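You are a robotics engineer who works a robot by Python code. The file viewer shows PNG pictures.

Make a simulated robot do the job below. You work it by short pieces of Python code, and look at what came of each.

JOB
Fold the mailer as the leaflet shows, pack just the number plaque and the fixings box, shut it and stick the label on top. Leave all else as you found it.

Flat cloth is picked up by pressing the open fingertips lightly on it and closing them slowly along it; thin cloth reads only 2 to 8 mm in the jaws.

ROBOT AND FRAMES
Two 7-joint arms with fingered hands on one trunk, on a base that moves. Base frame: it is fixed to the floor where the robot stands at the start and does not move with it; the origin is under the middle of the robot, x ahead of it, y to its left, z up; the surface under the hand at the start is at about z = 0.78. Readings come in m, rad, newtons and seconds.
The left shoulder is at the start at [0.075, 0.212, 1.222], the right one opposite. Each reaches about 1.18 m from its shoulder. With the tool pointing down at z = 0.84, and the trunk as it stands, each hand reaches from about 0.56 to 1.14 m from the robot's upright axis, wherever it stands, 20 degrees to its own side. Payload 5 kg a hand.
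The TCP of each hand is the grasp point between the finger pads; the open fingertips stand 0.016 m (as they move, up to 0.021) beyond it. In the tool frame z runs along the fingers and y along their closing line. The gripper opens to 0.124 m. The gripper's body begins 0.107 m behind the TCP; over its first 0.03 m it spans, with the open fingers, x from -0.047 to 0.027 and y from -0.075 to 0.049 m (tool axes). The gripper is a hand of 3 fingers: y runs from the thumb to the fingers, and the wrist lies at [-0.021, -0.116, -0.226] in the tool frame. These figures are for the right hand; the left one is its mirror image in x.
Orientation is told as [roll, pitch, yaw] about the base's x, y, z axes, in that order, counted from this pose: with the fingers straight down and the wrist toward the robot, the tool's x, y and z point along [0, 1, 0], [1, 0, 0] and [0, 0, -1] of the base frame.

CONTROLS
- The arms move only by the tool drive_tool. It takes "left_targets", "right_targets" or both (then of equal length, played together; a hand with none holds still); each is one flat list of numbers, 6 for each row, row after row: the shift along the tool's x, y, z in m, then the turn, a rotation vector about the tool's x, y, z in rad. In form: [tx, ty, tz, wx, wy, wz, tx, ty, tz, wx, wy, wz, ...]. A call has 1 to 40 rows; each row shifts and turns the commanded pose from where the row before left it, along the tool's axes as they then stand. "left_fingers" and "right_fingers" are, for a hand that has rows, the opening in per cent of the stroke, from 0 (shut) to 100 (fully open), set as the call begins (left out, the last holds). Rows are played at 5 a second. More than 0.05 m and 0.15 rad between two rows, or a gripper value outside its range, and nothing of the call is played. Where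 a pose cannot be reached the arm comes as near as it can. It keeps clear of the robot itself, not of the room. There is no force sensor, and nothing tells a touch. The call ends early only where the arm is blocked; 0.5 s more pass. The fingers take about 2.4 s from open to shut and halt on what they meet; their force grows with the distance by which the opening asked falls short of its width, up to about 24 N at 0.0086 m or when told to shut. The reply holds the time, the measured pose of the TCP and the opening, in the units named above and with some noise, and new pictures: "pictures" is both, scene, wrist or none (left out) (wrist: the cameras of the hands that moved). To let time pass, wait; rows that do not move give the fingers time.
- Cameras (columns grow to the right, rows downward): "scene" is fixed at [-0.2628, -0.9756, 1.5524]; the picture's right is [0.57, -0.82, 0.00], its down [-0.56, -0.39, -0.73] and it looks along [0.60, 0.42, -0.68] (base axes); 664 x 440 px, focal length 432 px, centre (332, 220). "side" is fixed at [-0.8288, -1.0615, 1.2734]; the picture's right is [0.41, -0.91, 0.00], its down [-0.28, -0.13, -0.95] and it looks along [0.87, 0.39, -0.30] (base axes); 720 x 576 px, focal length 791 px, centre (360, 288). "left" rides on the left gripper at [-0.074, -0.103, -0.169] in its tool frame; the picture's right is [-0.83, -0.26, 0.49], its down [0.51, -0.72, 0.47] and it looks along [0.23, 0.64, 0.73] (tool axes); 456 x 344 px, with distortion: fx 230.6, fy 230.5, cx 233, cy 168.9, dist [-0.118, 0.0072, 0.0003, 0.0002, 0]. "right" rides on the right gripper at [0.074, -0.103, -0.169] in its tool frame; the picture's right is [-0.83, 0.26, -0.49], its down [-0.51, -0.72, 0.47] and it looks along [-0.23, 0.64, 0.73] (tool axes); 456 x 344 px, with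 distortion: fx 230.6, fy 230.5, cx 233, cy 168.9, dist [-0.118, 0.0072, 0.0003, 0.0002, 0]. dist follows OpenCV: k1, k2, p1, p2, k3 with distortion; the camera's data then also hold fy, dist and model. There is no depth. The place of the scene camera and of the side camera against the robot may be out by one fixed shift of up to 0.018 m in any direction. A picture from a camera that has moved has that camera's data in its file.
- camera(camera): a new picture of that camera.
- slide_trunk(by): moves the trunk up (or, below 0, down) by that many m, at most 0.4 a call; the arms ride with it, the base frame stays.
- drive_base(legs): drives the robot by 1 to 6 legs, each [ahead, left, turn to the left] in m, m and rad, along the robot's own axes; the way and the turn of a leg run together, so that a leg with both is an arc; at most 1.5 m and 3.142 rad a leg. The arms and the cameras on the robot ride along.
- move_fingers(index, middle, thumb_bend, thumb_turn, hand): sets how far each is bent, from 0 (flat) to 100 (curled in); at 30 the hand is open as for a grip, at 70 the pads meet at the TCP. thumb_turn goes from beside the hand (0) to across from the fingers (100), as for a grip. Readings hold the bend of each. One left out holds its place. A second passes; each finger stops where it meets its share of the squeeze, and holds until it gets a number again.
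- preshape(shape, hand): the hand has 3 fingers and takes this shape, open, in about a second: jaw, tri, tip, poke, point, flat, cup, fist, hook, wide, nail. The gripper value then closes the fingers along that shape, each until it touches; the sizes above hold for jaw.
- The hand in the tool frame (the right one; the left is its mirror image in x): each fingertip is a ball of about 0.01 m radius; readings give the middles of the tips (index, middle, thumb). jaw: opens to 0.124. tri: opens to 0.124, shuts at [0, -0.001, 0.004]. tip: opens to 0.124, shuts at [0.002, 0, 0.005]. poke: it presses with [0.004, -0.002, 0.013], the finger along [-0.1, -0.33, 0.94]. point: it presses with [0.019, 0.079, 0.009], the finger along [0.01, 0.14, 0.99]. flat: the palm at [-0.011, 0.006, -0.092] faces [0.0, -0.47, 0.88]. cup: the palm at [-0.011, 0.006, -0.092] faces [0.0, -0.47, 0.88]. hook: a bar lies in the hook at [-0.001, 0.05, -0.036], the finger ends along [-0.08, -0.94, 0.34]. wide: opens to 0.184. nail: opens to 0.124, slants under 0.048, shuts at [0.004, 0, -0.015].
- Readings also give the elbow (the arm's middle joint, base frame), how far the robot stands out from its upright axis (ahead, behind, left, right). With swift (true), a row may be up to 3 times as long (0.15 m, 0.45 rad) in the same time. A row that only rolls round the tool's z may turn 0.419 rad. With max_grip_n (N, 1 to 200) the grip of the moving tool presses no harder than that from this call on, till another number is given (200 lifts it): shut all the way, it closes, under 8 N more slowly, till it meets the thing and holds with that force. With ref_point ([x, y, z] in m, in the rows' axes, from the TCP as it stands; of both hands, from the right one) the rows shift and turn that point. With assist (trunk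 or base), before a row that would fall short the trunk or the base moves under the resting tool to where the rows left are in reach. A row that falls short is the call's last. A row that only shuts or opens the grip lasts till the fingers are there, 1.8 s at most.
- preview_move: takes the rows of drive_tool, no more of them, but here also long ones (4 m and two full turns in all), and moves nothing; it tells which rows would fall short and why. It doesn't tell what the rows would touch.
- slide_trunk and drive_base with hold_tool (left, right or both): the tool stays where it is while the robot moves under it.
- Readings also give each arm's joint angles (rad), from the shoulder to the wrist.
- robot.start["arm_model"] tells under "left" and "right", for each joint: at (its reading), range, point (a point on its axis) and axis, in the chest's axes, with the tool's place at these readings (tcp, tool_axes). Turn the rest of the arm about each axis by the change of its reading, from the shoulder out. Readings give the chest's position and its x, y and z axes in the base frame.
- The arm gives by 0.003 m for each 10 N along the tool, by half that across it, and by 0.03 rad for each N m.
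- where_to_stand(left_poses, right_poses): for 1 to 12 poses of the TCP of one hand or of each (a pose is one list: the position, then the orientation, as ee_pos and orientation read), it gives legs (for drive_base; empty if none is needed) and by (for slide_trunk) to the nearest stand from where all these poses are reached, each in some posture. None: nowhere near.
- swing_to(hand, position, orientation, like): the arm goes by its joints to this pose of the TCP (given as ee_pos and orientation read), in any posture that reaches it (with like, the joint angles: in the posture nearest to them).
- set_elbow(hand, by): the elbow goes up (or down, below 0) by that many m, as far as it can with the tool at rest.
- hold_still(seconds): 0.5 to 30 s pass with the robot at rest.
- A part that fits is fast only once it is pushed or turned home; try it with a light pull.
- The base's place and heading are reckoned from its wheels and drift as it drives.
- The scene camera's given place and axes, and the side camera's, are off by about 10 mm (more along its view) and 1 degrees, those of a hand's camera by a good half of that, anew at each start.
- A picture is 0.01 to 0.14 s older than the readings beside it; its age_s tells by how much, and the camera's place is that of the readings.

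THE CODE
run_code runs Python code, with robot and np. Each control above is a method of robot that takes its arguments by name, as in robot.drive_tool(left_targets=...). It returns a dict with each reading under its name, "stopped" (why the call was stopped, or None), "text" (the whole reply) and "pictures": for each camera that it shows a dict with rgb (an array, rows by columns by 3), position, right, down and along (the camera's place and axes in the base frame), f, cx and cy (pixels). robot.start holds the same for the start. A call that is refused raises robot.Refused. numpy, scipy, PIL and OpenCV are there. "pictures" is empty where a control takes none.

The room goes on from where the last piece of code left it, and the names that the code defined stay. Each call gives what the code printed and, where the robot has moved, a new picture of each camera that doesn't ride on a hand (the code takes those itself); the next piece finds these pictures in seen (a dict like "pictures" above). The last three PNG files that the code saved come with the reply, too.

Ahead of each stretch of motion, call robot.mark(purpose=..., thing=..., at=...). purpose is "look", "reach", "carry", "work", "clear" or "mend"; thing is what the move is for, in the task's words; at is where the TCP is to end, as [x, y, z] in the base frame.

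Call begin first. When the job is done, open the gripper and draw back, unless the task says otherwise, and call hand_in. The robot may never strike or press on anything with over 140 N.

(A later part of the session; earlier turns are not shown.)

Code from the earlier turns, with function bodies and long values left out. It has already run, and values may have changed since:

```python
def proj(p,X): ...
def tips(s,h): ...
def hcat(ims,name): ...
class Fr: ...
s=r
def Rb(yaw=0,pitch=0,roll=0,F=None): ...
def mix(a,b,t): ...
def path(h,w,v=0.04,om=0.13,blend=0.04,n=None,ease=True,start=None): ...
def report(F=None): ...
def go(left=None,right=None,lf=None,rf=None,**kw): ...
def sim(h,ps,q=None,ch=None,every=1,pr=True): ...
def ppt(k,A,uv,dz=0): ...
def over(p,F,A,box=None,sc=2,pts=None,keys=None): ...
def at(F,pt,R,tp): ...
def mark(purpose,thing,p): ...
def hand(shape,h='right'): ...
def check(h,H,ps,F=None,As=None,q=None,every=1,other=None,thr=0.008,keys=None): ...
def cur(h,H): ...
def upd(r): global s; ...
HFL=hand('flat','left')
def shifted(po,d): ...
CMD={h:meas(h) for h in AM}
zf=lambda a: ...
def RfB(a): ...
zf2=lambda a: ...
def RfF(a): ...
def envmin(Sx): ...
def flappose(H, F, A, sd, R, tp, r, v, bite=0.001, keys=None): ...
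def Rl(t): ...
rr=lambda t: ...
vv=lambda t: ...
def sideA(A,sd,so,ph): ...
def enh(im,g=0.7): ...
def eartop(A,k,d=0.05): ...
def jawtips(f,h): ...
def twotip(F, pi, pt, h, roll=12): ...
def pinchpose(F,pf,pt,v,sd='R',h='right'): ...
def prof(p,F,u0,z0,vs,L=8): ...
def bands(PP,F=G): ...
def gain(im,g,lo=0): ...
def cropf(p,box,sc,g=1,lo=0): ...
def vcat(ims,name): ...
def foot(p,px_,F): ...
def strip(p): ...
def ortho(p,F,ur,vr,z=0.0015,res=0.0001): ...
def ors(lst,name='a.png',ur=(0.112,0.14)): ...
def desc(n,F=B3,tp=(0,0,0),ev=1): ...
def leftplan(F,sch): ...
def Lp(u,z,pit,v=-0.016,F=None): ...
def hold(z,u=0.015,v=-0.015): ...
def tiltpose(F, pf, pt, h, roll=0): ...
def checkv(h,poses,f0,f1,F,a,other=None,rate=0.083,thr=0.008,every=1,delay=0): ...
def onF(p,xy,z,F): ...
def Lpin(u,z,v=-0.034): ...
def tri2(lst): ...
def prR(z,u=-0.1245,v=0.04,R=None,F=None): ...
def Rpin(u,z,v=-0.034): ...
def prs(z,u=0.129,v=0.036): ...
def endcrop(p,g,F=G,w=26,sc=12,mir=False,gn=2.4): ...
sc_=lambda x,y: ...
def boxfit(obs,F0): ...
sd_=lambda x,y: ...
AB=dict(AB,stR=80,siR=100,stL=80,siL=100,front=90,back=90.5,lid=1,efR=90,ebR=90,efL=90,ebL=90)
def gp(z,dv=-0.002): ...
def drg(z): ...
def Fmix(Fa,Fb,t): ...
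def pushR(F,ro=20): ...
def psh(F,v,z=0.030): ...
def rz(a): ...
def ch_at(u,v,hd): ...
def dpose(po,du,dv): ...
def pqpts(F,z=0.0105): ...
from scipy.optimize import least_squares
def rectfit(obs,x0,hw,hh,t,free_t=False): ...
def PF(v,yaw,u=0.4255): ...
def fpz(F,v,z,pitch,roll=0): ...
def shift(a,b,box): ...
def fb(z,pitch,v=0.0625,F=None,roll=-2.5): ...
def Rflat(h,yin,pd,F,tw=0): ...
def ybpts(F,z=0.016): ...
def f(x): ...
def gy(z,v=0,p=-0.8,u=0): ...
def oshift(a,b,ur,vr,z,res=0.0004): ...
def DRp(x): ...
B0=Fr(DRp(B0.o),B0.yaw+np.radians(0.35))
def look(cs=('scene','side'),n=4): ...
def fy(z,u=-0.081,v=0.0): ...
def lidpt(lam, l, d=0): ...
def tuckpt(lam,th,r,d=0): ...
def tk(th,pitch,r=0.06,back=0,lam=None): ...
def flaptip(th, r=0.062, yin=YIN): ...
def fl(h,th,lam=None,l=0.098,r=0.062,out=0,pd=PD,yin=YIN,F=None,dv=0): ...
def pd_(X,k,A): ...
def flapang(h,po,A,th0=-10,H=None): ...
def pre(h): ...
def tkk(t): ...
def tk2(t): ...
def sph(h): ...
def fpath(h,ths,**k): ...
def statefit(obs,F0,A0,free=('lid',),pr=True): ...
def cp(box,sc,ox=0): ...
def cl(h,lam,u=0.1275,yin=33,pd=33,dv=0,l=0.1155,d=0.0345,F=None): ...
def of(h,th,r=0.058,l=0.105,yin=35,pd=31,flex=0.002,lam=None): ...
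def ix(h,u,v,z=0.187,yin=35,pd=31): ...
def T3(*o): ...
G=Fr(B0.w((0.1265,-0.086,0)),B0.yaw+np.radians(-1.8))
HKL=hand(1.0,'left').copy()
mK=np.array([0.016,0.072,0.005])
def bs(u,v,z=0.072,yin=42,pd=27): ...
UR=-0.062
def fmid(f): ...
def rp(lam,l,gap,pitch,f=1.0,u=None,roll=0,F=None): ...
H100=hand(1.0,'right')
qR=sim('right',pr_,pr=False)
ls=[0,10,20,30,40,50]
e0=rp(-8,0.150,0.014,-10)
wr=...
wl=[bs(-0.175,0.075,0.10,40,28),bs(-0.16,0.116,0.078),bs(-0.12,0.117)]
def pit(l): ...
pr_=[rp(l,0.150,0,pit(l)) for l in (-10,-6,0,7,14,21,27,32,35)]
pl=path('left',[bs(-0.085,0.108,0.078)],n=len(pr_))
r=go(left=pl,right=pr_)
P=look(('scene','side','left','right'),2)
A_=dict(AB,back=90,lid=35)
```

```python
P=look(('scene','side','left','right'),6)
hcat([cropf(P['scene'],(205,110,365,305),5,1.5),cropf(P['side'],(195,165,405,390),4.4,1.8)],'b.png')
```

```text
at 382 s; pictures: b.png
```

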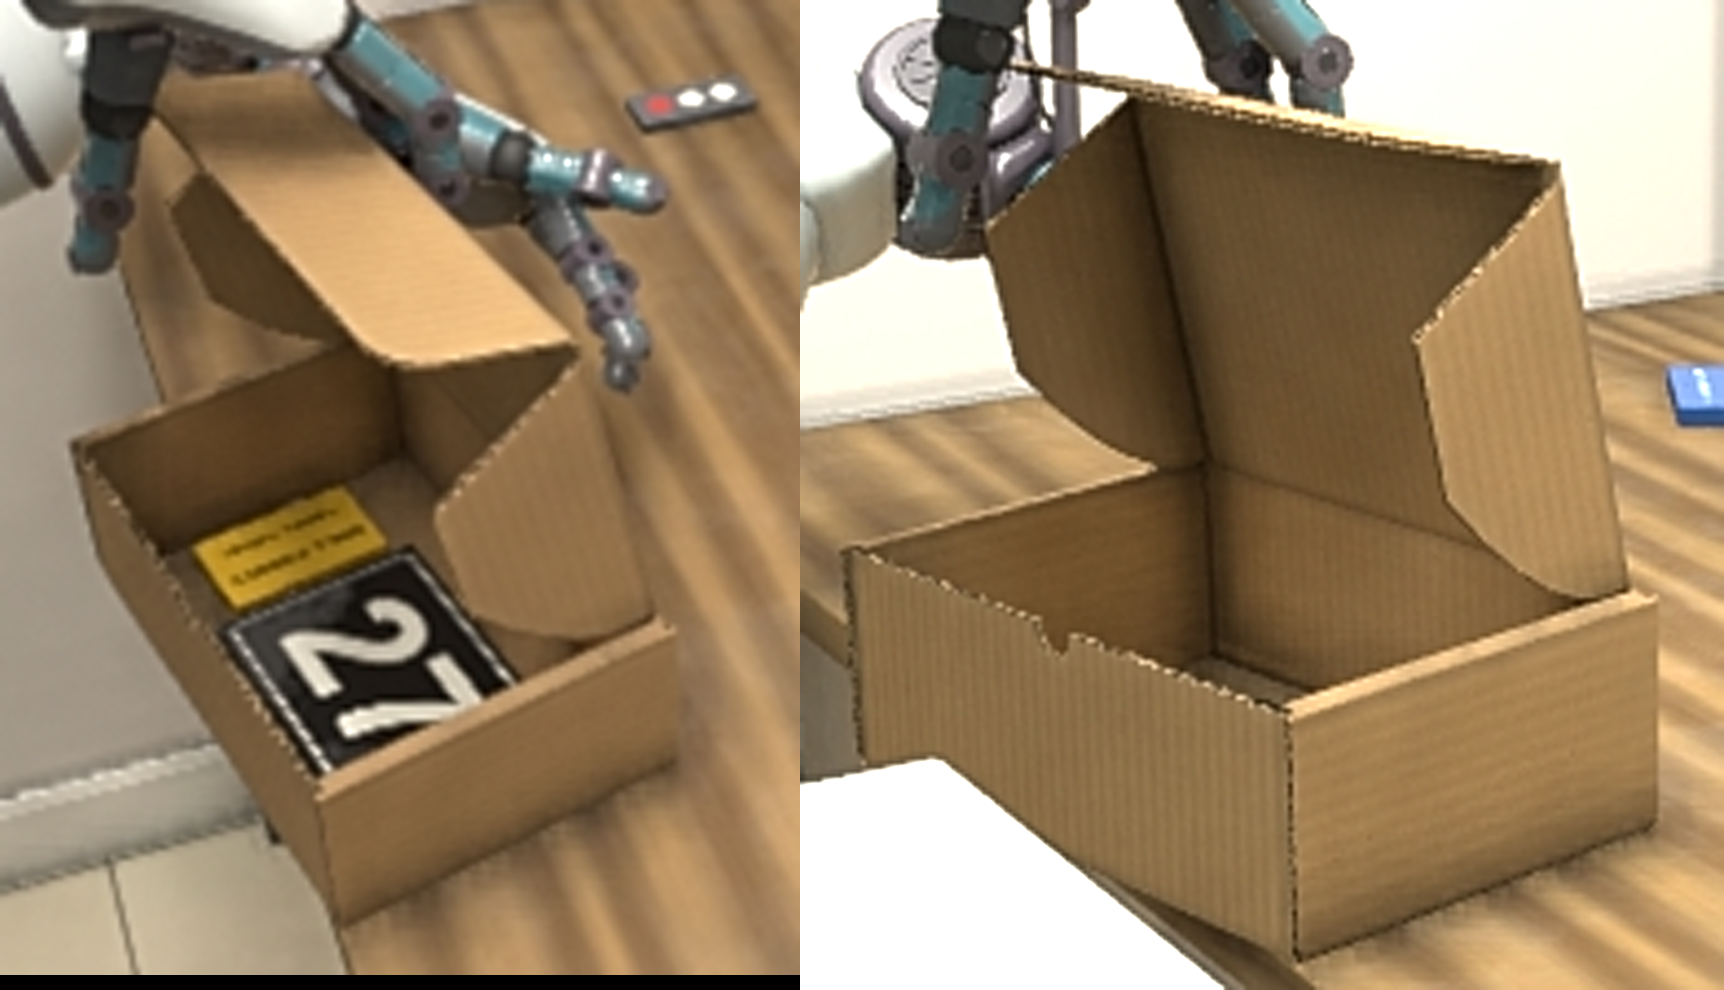

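```python
sn=cp((205,110),5); sd=cp((195,165),4.4,800)
obs=[(P['side'],'box',(-1,-1,1),sd(843,550)),(P['side'],'box',(1,-1,1),sd(1292,714)),(P['side'],'box',(1,-1,0),sd(1298,960)),(P['side'],'box',(1,1,1),sd(1657,600)),(P['side'],'box',(1,1,0),sd(1655,825)),
(P['scene'],'box',(-1,-1,1),sn(72,443)),(P['scene'],'box',(-1,-1,0),sn(98,560)),(P['scene'],'box',(1,-1,1),sn(322,802)),(P['scene'],'box',(1,-1,0),sn(335,928)),(P['scene'],'box',(1,1,0),sn(675,765)),(P['scene'],'box',(1,1,1),sn(678,632)),
(P['scene'],'tuck',(0.118,0.343),sn(577,345)),(P['side'],'lid',(0.122,0.343),sd(1560,163)),(P['side'],'lid',(-0.122,0.343),sd(1130,97)),
(P['side'],'lid',(0.122,0.175),sd(1628,588)),(P['scene'],'lid',(0.122,0.175),sn(655,615)),(P['side'],'lid',(-0.122,0.175),sd(1205,460)),
(P['scene'],'lfR',(0.202,0.308),sn(435,510)),(P['side'],'lfR',(0.202,0.308),sd(1417,342)),(P['side'],'lfR',(0.202,0.258),sd(1445,502)),(P['scene'],'lfL',(-0.202,0.308),sn(168,210)),(P['side'],'lfL',(-0.202,0.308),sd(987,230)),(P['side'],'lfL',(-0.202,0.258),sd(1018,372)),
(P['scene'],'tuck',(0.113,0.42),sn(383,358))]
Gold=G
G2,A2=statefit(obs,G,dict(AB,back=90,lid=13),('back','lid','lfL','lfR','tuck'))
report(G2)
```

```text
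[ 0.1225 -0.1302 12.7972 92.1536  9.3804 89.7158 86.9437 62.6834] ('back', 'lid', 'lfL', 'lfR', 'tuck') 
 [[-0.5, 0.4], [-0.5, 2.4], [-0.2, 1.2], [-0.0, 1.2], [0.2, 0.4], [-0.4, -0.5], [0.9, 1.9], [-0.1, -0.7], [1.7, -0.2], [0.6, -1.3], [0.2, -0.7], [-0.1, -0.7], [-0.5, 1.6], [-0.2, -2.8], [-0.8, 1.5], [0.2, -0.7], [1.0, 1.1], [0.1, 1.5], [0.1, 1.3], [-0.8, -5.0], [0.8, 0.0], [0.2, 1.5], [-0.6, -4.1], [2.9, 0.2]]
left tcp [-0.0555  0.1121  0.1177] err [ 2.5  2.8 -1.8] rot [0.001 0.004 0.004] w 0.061 elbow [-0.18 -0.55  0.16] q [1.08, 0.229, -0.276, 1.136, 1.337, -1.192, 0.557]
   tips [[-0.0301, 0.1723, 0.1006], [-0.039, 0.1703, 0.0763], [-0.0713, 0.2071, 0.1537]] [32.0, 30.0, 34.0, 18.0]
right tcp [-0.0658  0.0014  0.2225] err [-0.8  1.3 -0.4] rot [-0.002  0.003 -0.001] w 0.1214 elbow [ 0.46 -0.36  0.65] q [2.342, 0.351, -2.145, 1.799, 1.121, -1.107, 1.78]
   tips [[-0.0565, 0.0715, 0.2183], [-0.0333, 0.068, 0.2166], [-0.0843, -0.0682, 0.221]] [31.0, 30.0, 30.0, 97.0]
at 382 s; pictures: none, as the robot has not moved
```

```python
G=G2; AB.update(back=91.5,lid=10,lfL=88,lfR=87,tuck=63)
from scipy.optimize import brentq
RB=0.0118
def wedge(lam,th,a,f,F=None,u=None,gapf=0,gapt=0,info=False):
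    F=F or G; i_,m_,t_=jawtips(f,'right'); fm_=(i_+m_)/2
    dl=fm_-t_; D=np.hypot(dl[1],dl[2])
    Pf=lidpt(lam,0.168-a,-(RB+gapf))
    r=brentq(lambda r:np.linalg.norm(tuckpt(lam,th,r,-(RB+gapt))-Pf)-D,0.0,0.2)
    Pt=tuckpt(lam,th,r,-(RB+gapt)); d=Pf-Pt
    pitch=np.degrees(np.arctan2(d[1],d[0])+np.arctan2(dl[2],dl[1]))
    po=at(F,(UR if u is None else u,Pf[0],Pf[1]),Rb(0,pitch,0,F),fm_)
    return (po,round(r,4),round(pitch,1),F.l(po[0]+po[1]@t_).round(4),Pt.round(4)) if info else po
UR=-0.05; FW=0.44; H44=hand(FW,'right')
seq=[(9,63,0.016),(14,72,0.017),(20,77,0.018),(30,82,0.02),(40,84,0.022),(50,84,0.024),(54,100,0.024),(60,104,0.024),(66,103,0.024)]
for x in seq: print(x,wedge(*x,FW,info=True)[1:])
g1=rp(10.5,0.150,0,-31)
p1=path('right',[g1],v=0.03,om=0.12); print(len(p1))
check('right',H100,p1,G,AB,thr=0.015,other=cur('left',HKL))
qR=sim('right',p1,pr=False)
check('right',H44,[wedge(*x,FW) for x in seq],G,[dict(AB,back=90,lid=l,tuck=t) for l,t,a in seq],q=qR,thr=0.012,other=cur('left',HKL))
```

```text
(9, 63, 0.016) (0.0542, np.float64(-32.8), array([-0.0538,  0.0133,  0.2824]), array([0.0133, 0.2824]))
(14, 72, 0.017) (0.0544, np.float64(-21.7), array([-0.0538, -0.0066,  0.2671]), array([-0.0066,  0.2671]))
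(20, 77, 0.018) (0.0545, np.float64(-12.6), array([-0.0538, -0.0254,  0.2514]), array([-0.0254,  0.2514]))
(30, 82, 0.02) (0.0542, np.float64(-0.3), array([-0.0538, -0.0512,  0.2246]), array([-0.0512,  0.2246]))
(40, 84, 0.022) (0.0535, np.float64(9.6), array([-0.0538, -0.0714,  0.1971]), array([-0.0714,  0.1971]))
(50, 84, 0.024) (0.0523, np.float64(17.9), array([-0.0538, -0.087 ,  0.1687]), array([-0.087 ,  0.1687]))
(54, 100, 0.024) (0.0574, np.float64(35.2), array([-0.0538, -0.0842,  0.1408]), array([-0.0842,  0.1408]))
(60, 104, 0.024) (0.059, np.float64(44.8), array([-0.0538, -0.0856,  0.1191]), array([-0.0856,  0.1191]))
(66, 103, 0.024) (0.0586, np.float64(49.9), array([-0.0538, -0.0887,  0.1016]), array([-0.0887,  0.1016]))
7
0  m0.43 q [ 2.3  0.4 -2.1  1.8  1.2 -1.1  1.7] el [ 0.46 -0.36  0.65] {'lid': (-5, 9, 'out'), 'tuck': (-1, 14, 'out')}
1  m0.45 q [ 2.3  0.4 -2.1  1.7  1.3 -1.1  1.5] el [ 0.47 -0.36  0.65] {'lid': (-2, 9, 'out'), 'tuck': (5, 14, 'out')}
2  m0.48 q [ 2.3  0.4 -2.1  1.6  1.5 -1.1  1.3] el [ 0.47 -0.36  0.65] {'lid': (0, 9, 'out'), 'tuck': (9, 15, 'out')}
3  m0.51 q [ 2.3  0.4 -2.1  1.6  1.6 -1.1  1.2] el [ 0.46 -0.36  0.64] {'lid': (2, 9, 'out'), 'tuck': (12, 15, 'out')}
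4  m0.54 q [ 2.3  0.4 -2.   1.5  1.7 -1.2  1. ] el [ 0.46 -0.35  0.64] {'lid': (3, 9, 'out'), 'tuck': (14, 16, 'out')}
5  m0.57 q [ 2.3  0.3 -2.   1.4  1.8 -1.2  0.9] el [ 0.45 -0.35  0.63] {'lid': (3, 9, 'out'), 'tuck': (13, 17, 'out')}
6  m0.58 q [ 2.3  0.3 -2.   1.4  1.8 -1.3  0.9] el [ 0.45 -0.35  0.62] {'lid': (3, 19, 'out'), 'tuck': (13, 17, 'out')}
0  m0.59 q [ 2.2  0.3 -2.   1.2  1.9 -1.3  0.8] el [ 0.41 -0.34  0.6 ] {'lid': (-1, 19, 'out'), 'tuck': (-3, 29, 'out')}
1  m0.52 q [ 2.3  0.3 -2.   1.5  1.7 -1.1  1. ] el [ 0.46 -0.35  0.63] {'lid': (-2, 19, 'out'), 'tuck': (-3, 29, 'out')}
2  m0.46 q [ 2.3  0.4 -2.1  1.6  1.5 -1.   1.2] el [ 0.48 -0.36  0.65] {'lid': (-2, 19, 'out'), 'tuck': (-3, 29, 'out')}
3  m0.37 q [ 2.4  0.4 -2.2  1.9  1.1 -0.9  1.6] el [ 0.49 -0.37  0.66] {'lid': (-2, 19, 'out'), 'tuck': (-2, 29, 'out')}
4  m0.33 q [ 2.4  0.4 -2.2  2.   0.7 -1.   1.9] el [ 0.5  -0.37  0.65] {'lid': (-2, 19, 'out'), 'tuck': (-2, 29, 'out')}
5  m0.31 q [ 2.3  0.4 -2.3  2.1  0.5 -1.2  2. ] el [ 0.51 -0.36  0.62] {'lid': (-2, 19, 'out'), 'tuck': (-2, 29, 'out')}
6  m0.24 q [ 2.2  0.4 -2.3  2.1  0.  -1.4  2.2] el [ 0.49 -0.34  0.56] {'lid': (-2, 19, 'out'), 'tuck': (-1, 29, 'out')}
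7  m0.19 q [ 2.1  0.4 -2.4  2.1 -0.2 -1.6  2.3] el [ 0.48 -0.34  0.52] {'lid': (-2, 19, 'out'), 'tuck': (-1, 29, 'out')}
8  m0.15 q [ 2.   0.4 -2.4  2.1 -0.3 -1.7  2.3] el [ 0.46 -0.33  0.49] {'front': (2, 29, 'in'), 'lid': (-2, 19, 'out'), 'tuck': (-1, 29, 'out')}
at 382 s; pictures: none, as the robot has not moved
```

```python
g1=rp(10.5,0.150,0,-32)
mark('mend','lid of the mailer',g1[0])
r=go(right=path('right',[g1],v=0.03,om=0.125))
report(G)
g2=wedge(9,63,0.017,FW,gapt=0.004)
c0=CMD['right']
r=go(right=[mix(c0,g2,t) for t in (0.25,0.45,0.62,0.78,0.9,0.97,1.0)],rf=44)
report(G)
P=look(('scene','side','right'),2)
A_=dict(AB,lid=7.5)
hcat([over(P['scene'],G,A_,box=(200,70,380,300),sc=3.8,keys=['lid','tuck','lfR','lfL','soR']),over(P['side'],G,A_,box=(190,130,430,390),sc=3.4,keys=['lid','tuck','lfR','lfL','soR'])],'b.png')
```

```text
left tcp [-0.0555  0.1122  0.1174] err [ 2.4  2.9 -2.1] rot [0.001 0.004 0.004] w 0.061 elbow [-0.18 -0.56  0.16] q [1.077, 0.229, -0.276, 1.131, 1.337, -1.19, 0.553]
   tips [[-0.0301, 0.1724, 0.1003], [-0.039, 0.1704, 0.076], [-0.0714, 0.2072, 0.1534]] [32.0, 30.0, 34.0, 18.0]
right tcp [-0.0545  0.0139  0.2787] err [-1.   0.7 -1.1] rot [-0.     0.003 -0.003] w 0.1214 elbow [ 0.44 -0.34  0.61] q [2.246, 0.33, -1.951, 1.351, 1.827, -1.293, 0.855]
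   tips [[-0.0632, 0.0716, 0.2384], [-0.0399, 0.0728, 0.2357], [-0.0549, -0.0482, 0.3151]] [31.0, 30.0, 30.0, 97.0]
left tcp [-0.0554  0.1123  0.1177] err [ 2.5  3.  -1.8] rot [0.001 0.004 0.004] w 0.061 elbow [-0.18 -0.55  0.15] q [1.087, 0.232, -0.276, 1.152, 1.333, -1.196, 0.569]
   tips [[-0.03, 0.1725, 0.1006], [-0.0389, 0.1706, 0.0763], [-0.0713, 0.2073, 0.1537]] [32.0, 30.0, 34.0, 18.0]
right tcp [-0.0558  0.0511  0.266 ] err [-2.   2.5  0.5] rot [0.013 0.002 0.004] w 0.0766 elbow [ 0.41 -0.33  0.58] q [2.194, 0.246, -1.92, 1.129, 1.874, -1.382, 0.719]
   tips [[-0.0648, 0.096, 0.2277], [-0.0397, 0.096, 0.2264], [-0.0554, 0.0178, 0.285]] [38.0, 38.0, 53.0, 100.0]
at 386 s; pictures: scene, side, b.png
```

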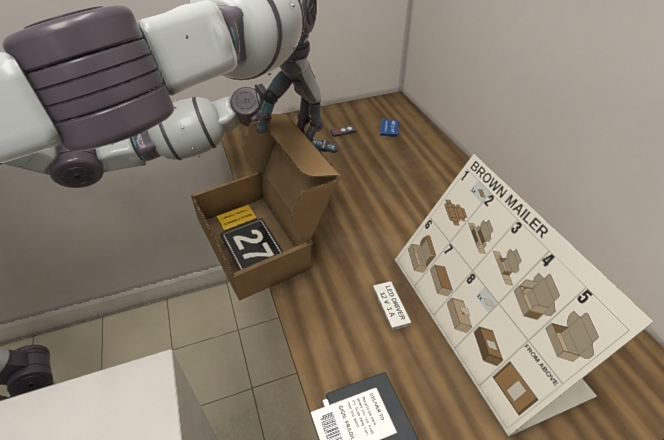

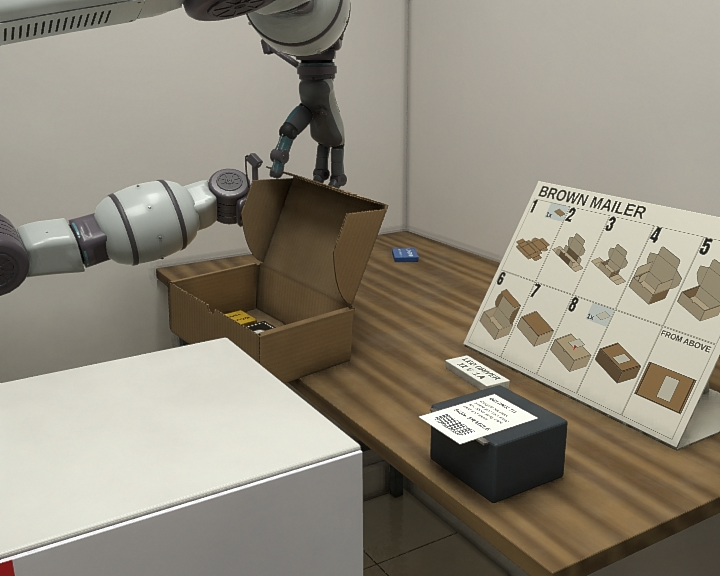

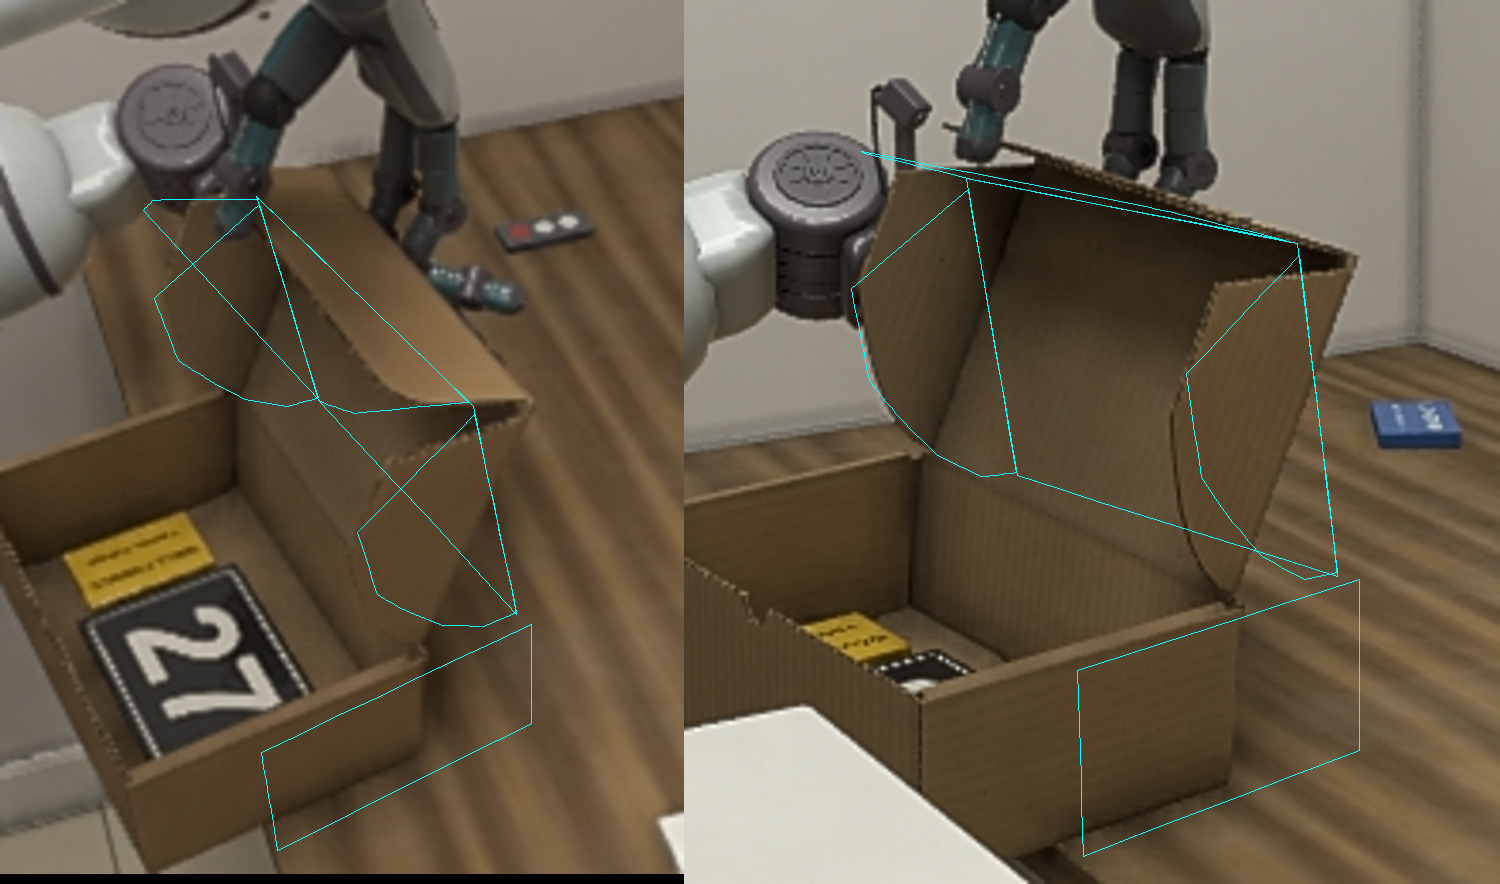

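```python
P=look(('scene','side','left','right'),4)
hcat([cropf(P['scene'],(180,95,360,310),4.6,1.5),cropf(P['side'],(155,140,405,395),3.9,1.8)],'b.png')
hcat([cropf(P['left'],(0,0,456,344),2,1.5),cropf(P['right'],(0,0,456,344),2,1.5)],'c.png')
print(s['clock'])
```

```text
386.2
at 386 s; pictures: b.png, c.png
```

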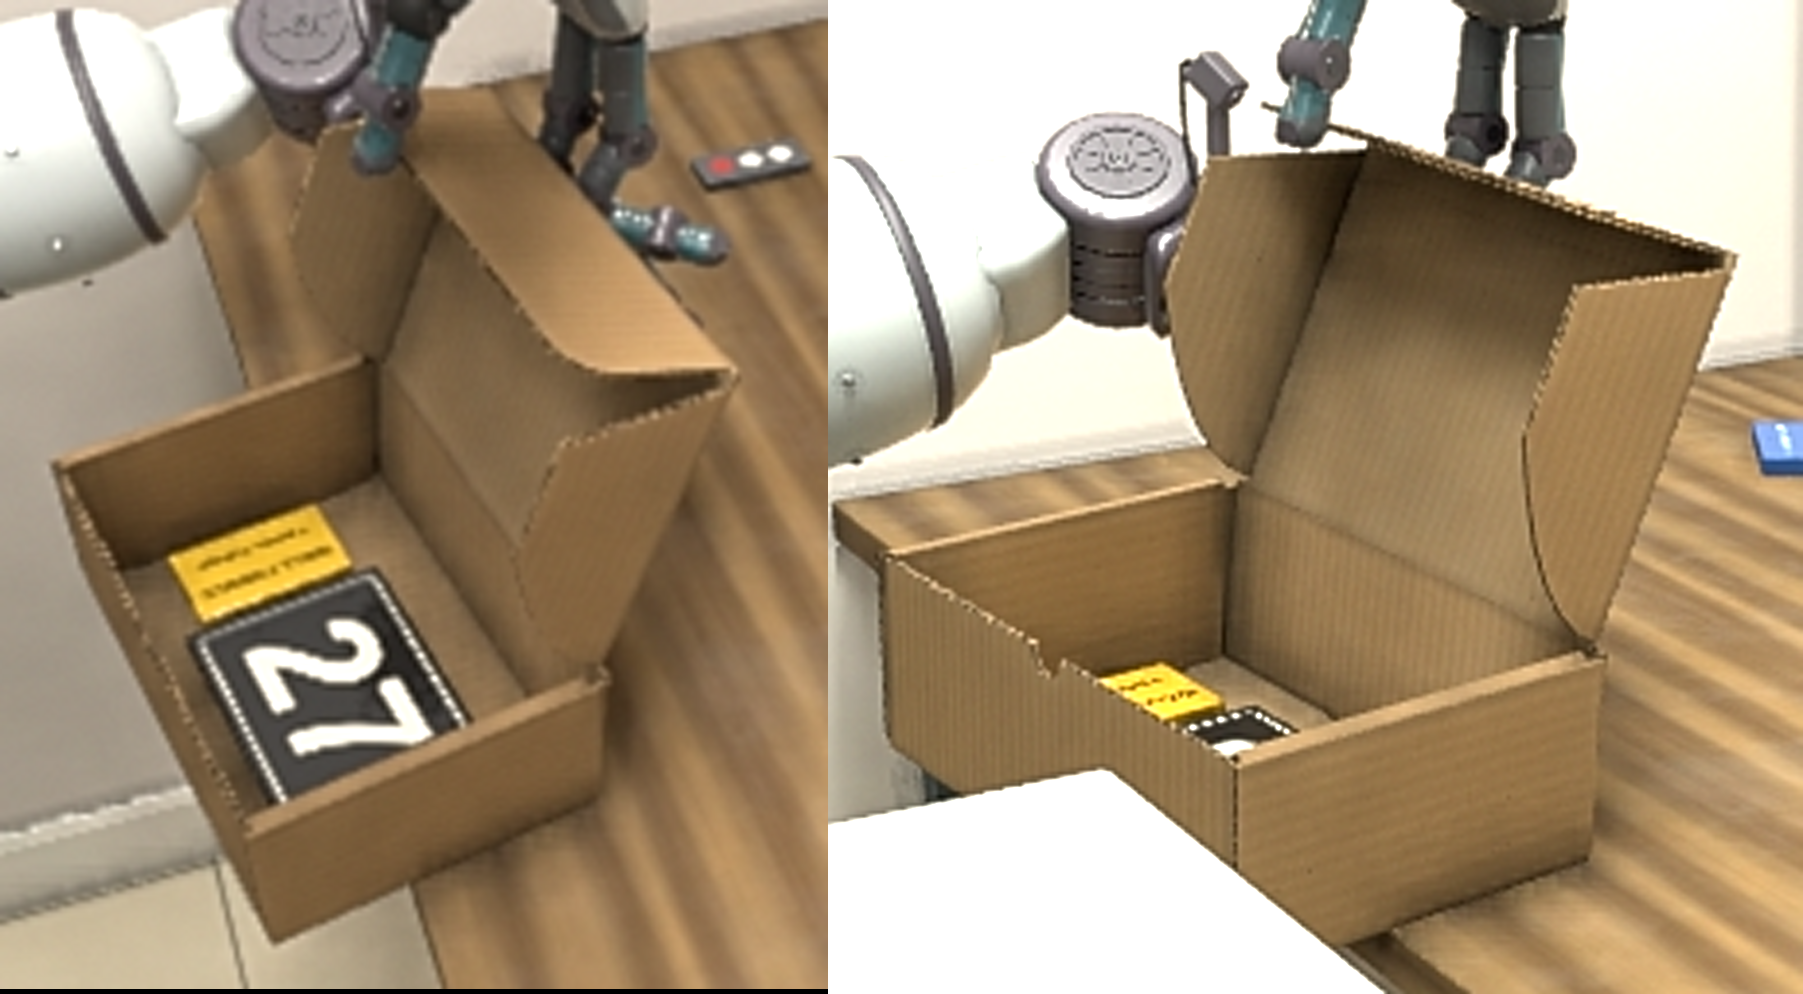

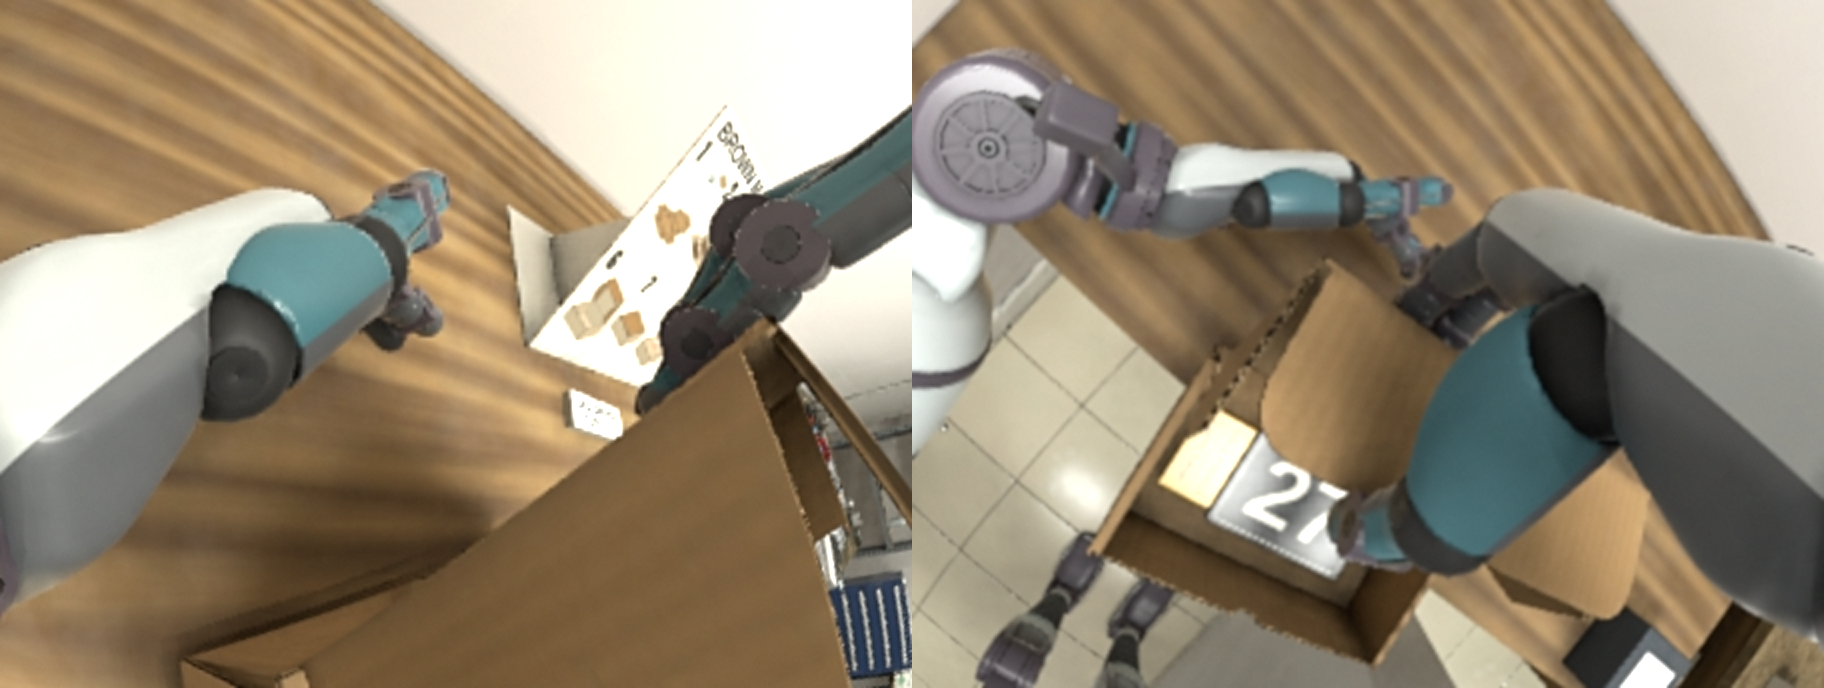

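```python
sn=cp((180,95),4.6); sd=cp((155,140),3.9,828)
obs=[(P['side'],'box',(-1,-1,1),sd(880,555)),(P['side'],'box',(-1,-1,0),sd(892,745)),(P['side'],'box',(1,-1,1),sd(1238,765)),(P['side'],'box',(1,1,1),sd(1595,662)),(P['side'],'box',(1,1,0),sd(1588,858)),
(P['scene'],'box',(-1,-1,1),sn(52,466)),(P['scene'],'box',(-1,-1,0),sn(85,578)),(P['scene'],'box',(1,-1,1),sn(250,838)),(P['scene'],'box',(1,-1,0),sn(273,944)),(P['scene'],'box',(1,1,0),sn(598,802)),(P['scene'],'box',(1,1,1),sn(600,688)),
(P['scene'],'tuck',(0.118,0.343),sn(738,372)),(P['side'],'lid',(0.122,0.343),sd(1737,255)),(P['side'],'lid',(-0.122,0.343),sd(1370,140)),
(P['side'],'lid',(0.122,0.175),sd(1598,642)),(P['scene'],'lid',(0.122,0.175),sn(603,662)),(P['side'],'lid',(-0.122,0.175),sd(1250,475)),(P['scene'],'lid',(-0.122,0.175),sn(380,358)),
(P['scene'],'lfR',(0.202,0.308),sn(565,447)),(P['side'],'lfR',(0.202,0.308),sd(1575,290)),(P['side'],'lfR',(0.202,0.258),sd(1525,440)),(P['scene'],'lfL',(-0.202,0.308),sn(328,130)),(P['side'],'lfL',(-0.202,0.308),sd(1212,158)),(P['side'],'lfL',(-0.202,0.258),sd(1168,285)),
(P['scene'],'tuck',(0.113,0.42),sn(585,366))]
Gprev=G
G2,A2=statefit(obs,Fr(G.w((0,-0.06,0)),G.yaw),dict(AB,back=88,lid=-17,tuck=85),('back','lid','lfL','lfR','tuck'))
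report(G2)
print([B0.l(G2.w((a*0.135,b*0.0885,0))).round(3) for a in (-1,1) for b in (-1,1)])
print(ppt('tuck',A2,(0,0.424)),ppt('lid',A2,(0,0.343)))
```

```text
[  0.1131  -0.1948   9.6891  83.2381 -19.7664  81.0357  85.0188 103.0898] ('back', 'lid', 'lfL', 'lfR', 'tuck') 
 [[-0.2, 11.4], [0.8, 11.2], [-2.6, 0.4], [-0.6, -0.1], [1.8, 1.1], [2.5, 3.4], [3.2, 4.9], [-1.4, -2.2], [0.4, 0.3], [1.6, -0.5], [-0.5, -1.6], [-0.8, -4.7], [-2.8, 1.3], [0.9, 10.8], [-1.9, 0.9], [-0.0, -1.7], [1.1, 11.6], [4.1, 5.1], [1.0, -5.9], [-0.2, -1.9], [1.8, -9.5], [1.2, 0.9], [-2.3, 9.0], [-0.4, 3.1], [-1.9, -0.2]]
left tcp [-0.0413  0.1712  0.1177] err [ 2.3  3.1 -1.8] rot [0.    0.004 0.004] w 0.061 elbow [-0.18 -0.55  0.15] q [1.087, 0.232, -0.276, 1.152, 1.333, -1.196, 0.569]
   tips [[-0.0192, 0.2327, 0.1006], [-0.028, 0.2303, 0.0763], [-0.0623, 0.2652, 0.1537]] [32.0, 30.0, 34.0, 18.0]
right tcp [-0.0383  0.1102  0.266 ] err [-2.1  2.4  0.5] rot [0.012 0.002 0.004] w 0.0766 elbow [ 0.41 -0.33  0.58] q [2.194, 0.246, -1.92, 1.129, 1.874, -1.382, 0.719]
   tips [[-0.0498, 0.1544, 0.2277], [-0.0247, 0.1558, 0.2264], [-0.0361, 0.0769, 0.285]] [38.0, 38.0, 53.0, 100.0]
[array([-0.005, -0.305,  0.   ]), array([-0.035, -0.13 ,  0.   ]), array([ 0.261, -0.259,  0.   ]), array([ 0.231, -0.085,  0.   ])]
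[0.         0.09449698 0.25853132] [0.         0.17327918 0.23970676]
at 386 s; pictures: none, as the robot has not moved
```

```python
from scipy.spatial.transform import Rotation as Rot
def fit6(obs,F0,A0,free):
    o0=B0.l(F0.o)
    def mk(x):
        A=dict(A0); A.update({k:x[6+i] for i,k in enumerate(free)})
        R=B0.M@Rot.from_euler('ZXY',x[3:6],degrees=True).as_matrix()
        return B0.w(x[:3]),R,A
    def pt(k,A,uv):
        if k=='box': return np.array([uv[0]*0.135,uv[1]*0.0885,uv[2]*0.088])
        return ppt(k,A,uv)
    def f(x):
        o,R,A=mk(x)
        return np.concatenate([np.array(proj(p,o+R@pt(k,A,uv)))[:2].ravel()-np.array(q) for p,k,uv,q in obs])
    r_=least_squares(f,[o0[0],o0[1],0,np.degrees(F0.yaw-B0.yaw),0,0]+[A0[k] for k in free],x_scale=[0.01]*3+[1]*(3+len(free)),loss='soft_l1')
    print(r_.x.round(4),free,'\n',r_.fun.round(1).reshape(-1,2).tolist())
    return mk(r_.x)
o6,R6,A6=fit6(obs,G2,A2,('back','lid','lfL','lfR','tuck'))
print([B0.l(o6+R6@np.array([a*0.135,b*0.0885,0])).round(3) for a in (-1,1) for b in (-1,1)])
tl=[R6.T@(t-o6) for t in tips(s,'right')]; print(np.round(tl,4))
print(ppt('tuck',A6,(0,0.424)),ppt('lid',A6,(0,0.343)),ppt('lid',A6,(0,0.175)))
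```

```text
[ 1.14100e-01 -1.97500e-01  1.21000e-02  1.03450e+01 -2.78900e-01
  4.45600e+00  8.45027e+01 -1.79275e+01  8.78392e+01  8.84138e+01
  9.19575e+01] ('back', 'lid', 'lfL', 'lfR', 'tuck') 
 [[-0.8, 0.1], [-1.9, -0.4], [-0.0, 0.9], [1.5, 0.4], [0.9, 0.5], [-0.1, -1.2], [-0.1, -0.5], [-0.5, 0.0], [-0.1, 0.4], [0.9, -0.8], [0.4, -0.1], [-0.8, -0.7], [-0.2, 0.6], [0.6, -0.4], [-0.8, 1.0], [0.1, -0.2], [0.2, 1.9], [2.2, 0.6], [-0.7, -0.6], [0.2, 0.0], [1.8, -7.2], [-1.0, 0.4], [-0.5, 0.5], [1.2, -4.7], [-0.7, -0.2]]
[array([-0.002, -0.309,  0.023]), array([-0.034, -0.135,  0.022]), array([ 0.262, -0.26 ,  0.002]), array([ 0.231, -0.086,  0.001])]
[[-0.0652  0.1567  0.212 ]
 [-0.0401  0.1578  0.2126]
 [-0.0569  0.0787  0.2697]]
[0.         0.08774102 0.27339737] [0.         0.1631218  0.24375384] [0.         0.09633444 0.08959987]
at 386 s; pictures: none, as the robot has not moved
```

```python
c0=CMD['right']
steps=[(0.007,-0.002),(0.02,-0.005),(0.037,-0.009),(0.054,-0.012),(0.066,-0.0145),(0.072,-0.0155)]
pr_=[shifted(c0,B0.v*a+B0.u*a*0.0+np.array([0,0,b])) for a,b in steps]
mark('mend','mailer',pr_[-1][0])
r=go(right=pr_)
report(B0)
P=look(('scene','side','left','right'),2)
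hcat([cropf(P['scene'],(200,85,400,310),4.2,1.5),cropf(P['side'],(180,130,450,395),3.6,1.8)],'b.png')
hcat([cropf(P['left'],(0,0,456,344),2,1.5),cropf(P['right'],(0,0,456,344),2,1.5)],'c.png')
```

```text
left tcp [ 0.0435 -0.0333  0.1175] err [ 1.7  3.2 -2. ] rot [-0.     0.004  0.004] w 0.061 elbow [-0.18 -0.56  0.15] q [1.086, 0.232, -0.276, 1.148, 1.333, -1.194, 0.567]
   tips [[0.055, 0.0311, 0.1004], [0.0467, 0.0272, 0.0761], [0.007, 0.0559, 0.1535]] [32.0, 30.0, 34.0, 18.0]
right tcp [ 0.0585 -0.0217  0.248 ] err [-0.8  0.9 -2. ] rot [ 0.01  -0.003  0.003] w 0.0746 elbow [ 0.33 -0.33  0.54] q [2.101, 0.106, -1.899, 0.745, 1.873, -1.435, 0.501]
   tips [[0.0402, 0.0183, 0.2094], [0.063, 0.0236, 0.2097], [0.0646, -0.0525, 0.2651]] [39.0, 39.0, 53.0, 100.0]
at 388 s; pictures: scene, side, b.png, c.png
```

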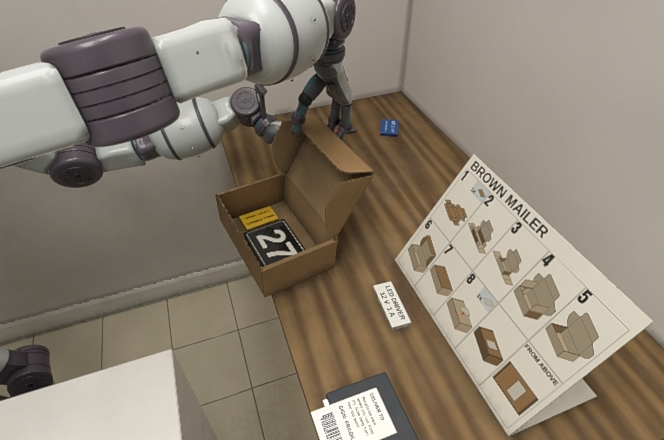

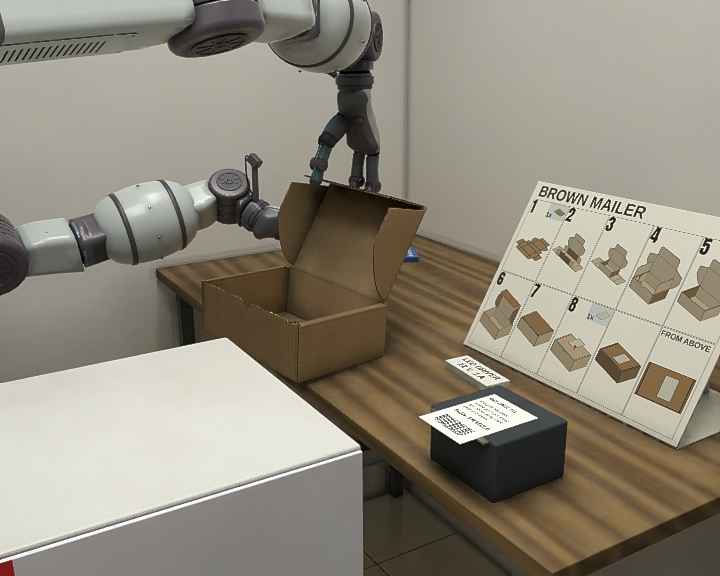

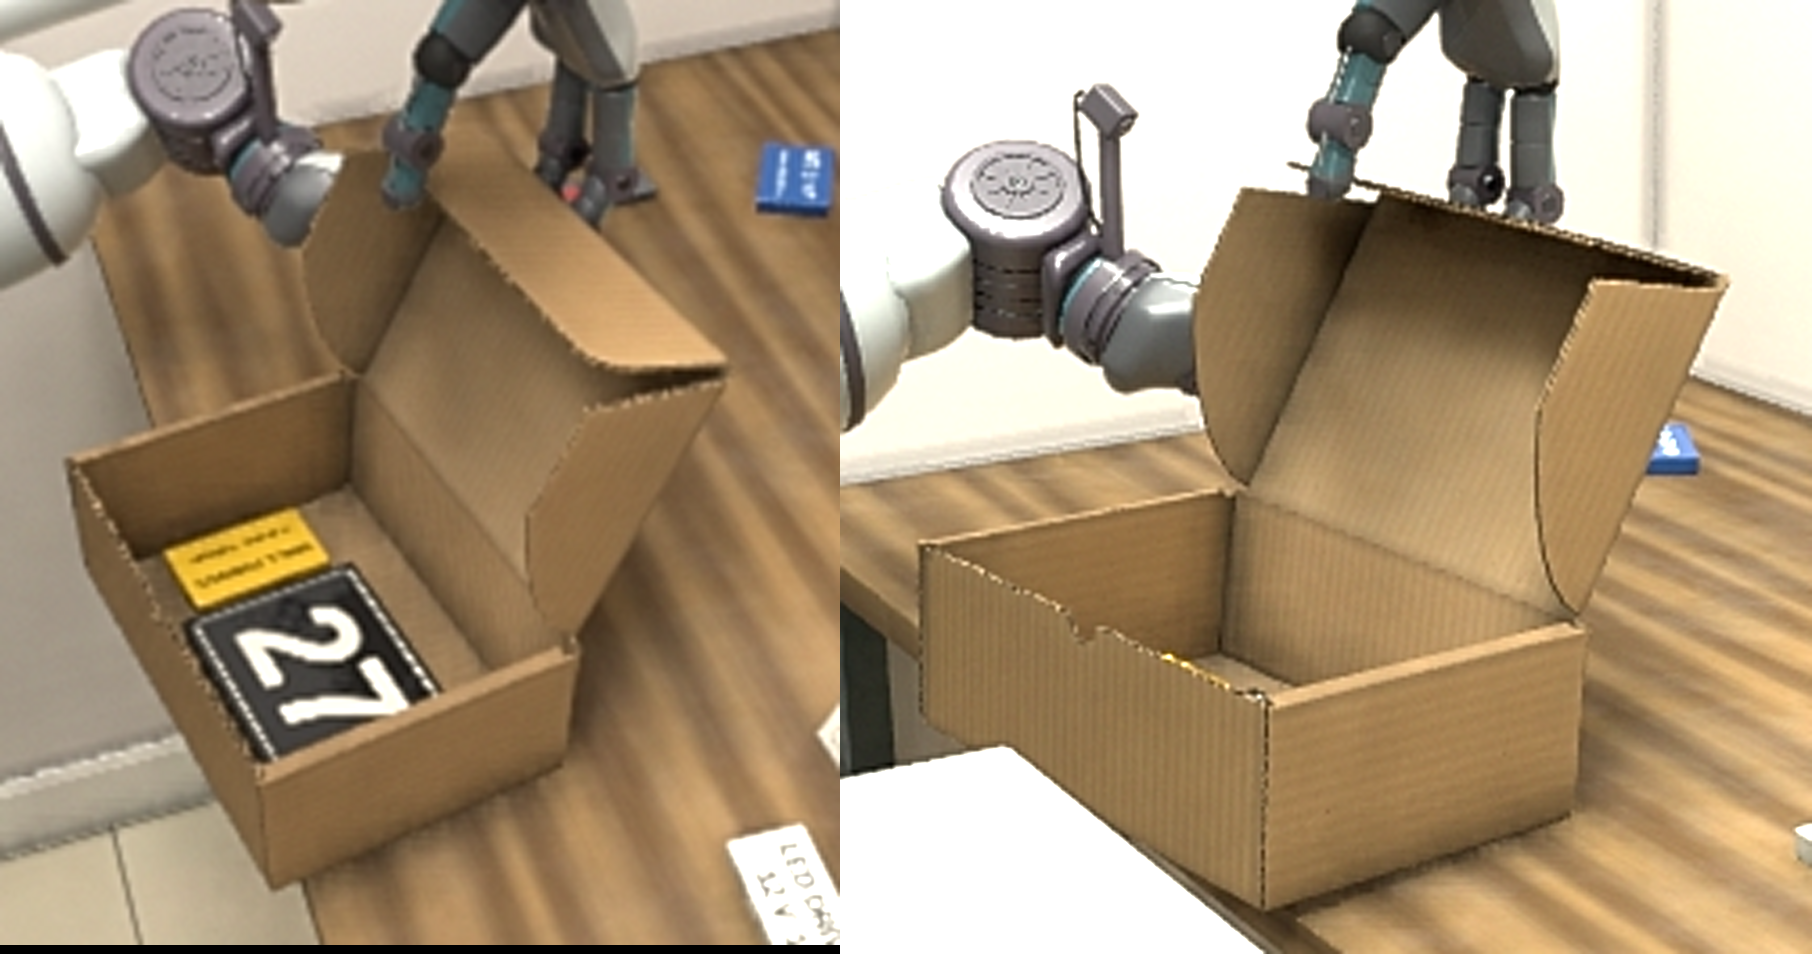

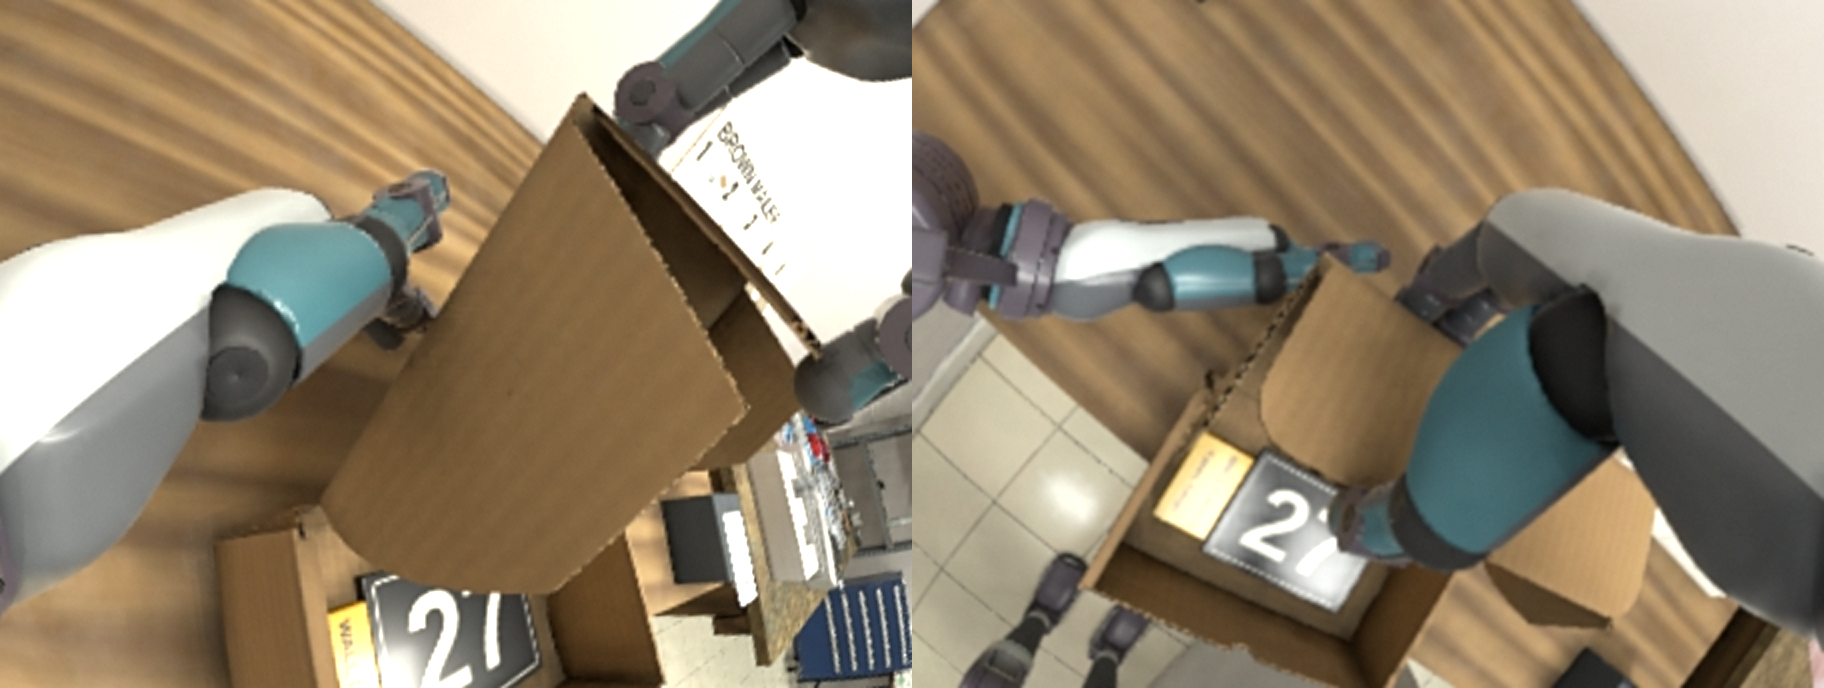

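```python
sn=cp((200,85),4.2); sd=cp((180,130),3.6,840)
obs=[(P['side'],'box',(-1,-1,1),sd(920,545)),(P['side'],'box',(-1,-1,0),sd(922,722)),(P['side'],'box',(1,-1,1),sd(1268,708)),(P['side'],'box',(1,-1,0),sd(1265,908)),(P['side'],'box',(1,1,1),sd(1578,630)),(P['side'],'box',(1,1,0),sd(1572,812)),
(P['scene'],'box',(-1,-1,1),sn(66,458)),(P['scene'],'box',(-1,-1,0),sn(84,565)),(P['scene'],'box',(1,-1,1),sn(262,782)),(P['scene'],'box',(1,-1,0),sn(274,890)),(P['scene'],'box',(1,1,0),sn(563,762)),(P['scene'],'box',(1,1,1),sn(572,658)),
(P['scene'],'tuck',(0.118,0.343),sn(726,362)),(P['side'],'lid',(0.122,0.343),sd(1727,275)),(P['side'],'lid',(-0.122,0.343),sd(1382,190)),
(P['side'],'lid',(0.122,0.175),sd(1580,612)),(P['scene'],'lid',(0.122,0.175),sn(572,630)),(P['side'],'lid',(-0.122,0.175),sd(1250,485)),(P['scene'],'lid',(-0.122,0.175),sn(360,372)),
(P['scene'],'lfR',(0.202,0.308),sn(586,410)),(P['side'],'lfR',(0.202,0.308),sd(1592,282)),(P['scene'],'lfL',(-0.202,0.308),sn(345,155)),(P['side'],'lfL',(-0.202,0.308),sd(1242,188)),
(P['scene'],'tuck',(0.113,0.42),sn(595,360))]
o6,R6,A6=fit6(obs,Fr(B0.w((0.115,-0.135,0)),B0.yaw+0.17),A6,('back','lid','lfL','lfR','tuck'))
print([B0.l(o6+R6@np.array([a*0.135,b*0.0885,0])).round(3) for a in (-1,1) for b in (-1,1)])
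print(np.round([R6.T@(t-o6) for t in tips(s,'right')],4))
print(ppt('tuck',A6,(0,0.424)),ppt('lid',A6,(0,0.343)),ppt('lid',A6,(0,0.175)))
```

```text
[ 1.292000e-01 -1.441000e-01  1.060000e-02  1.064310e+01 -2.308900e+00
  1.956400e+00  8.444780e+01 -2.309250e+01  8.906910e+01  8.694010e+01
  1.014674e+02] ('back', 'lid', 'lfL', 'lfR', 'tuck') 
 [[-0.7, -0.2], [-0.5, -0.7], [-0.1, 0.4], [-0.6, 0.2], [1.7, -0.0], [0.4, 0.4], [-0.1, -0.1], [0.6, 0.6], [-0.3, 0.1], [-0.3, 0.0], [0.8, 0.1], [0.6, -0.9], [0.2, -0.5], [-0.7, -0.1], [-0.6, -0.4], [-0.8, 1.0], [0.7, 0.2], [-0.4, 1.1], [1.6, 0.6], [-0.3, 0.1], [0.3, -0.7], [0.4, -0.7], [0.2, -0.2], [0.2, 0.1]]
[array([ 0.013, -0.256,  0.019]), array([-0.02 , -0.082,  0.012]), array([ 0.278, -0.206,  0.01 ]), array([ 0.246, -0.032,  0.002])]
[[-0.0645  0.1679  0.2037]
 [-0.0411  0.1689  0.2048]
 [-0.0554  0.0916  0.2566]]
[0.         0.09956567 0.26095189] [0.         0.1769527  0.23703019] [0.         0.09641741 0.08959184]
at 388 s; pictures: none, as the robot has not moved
```

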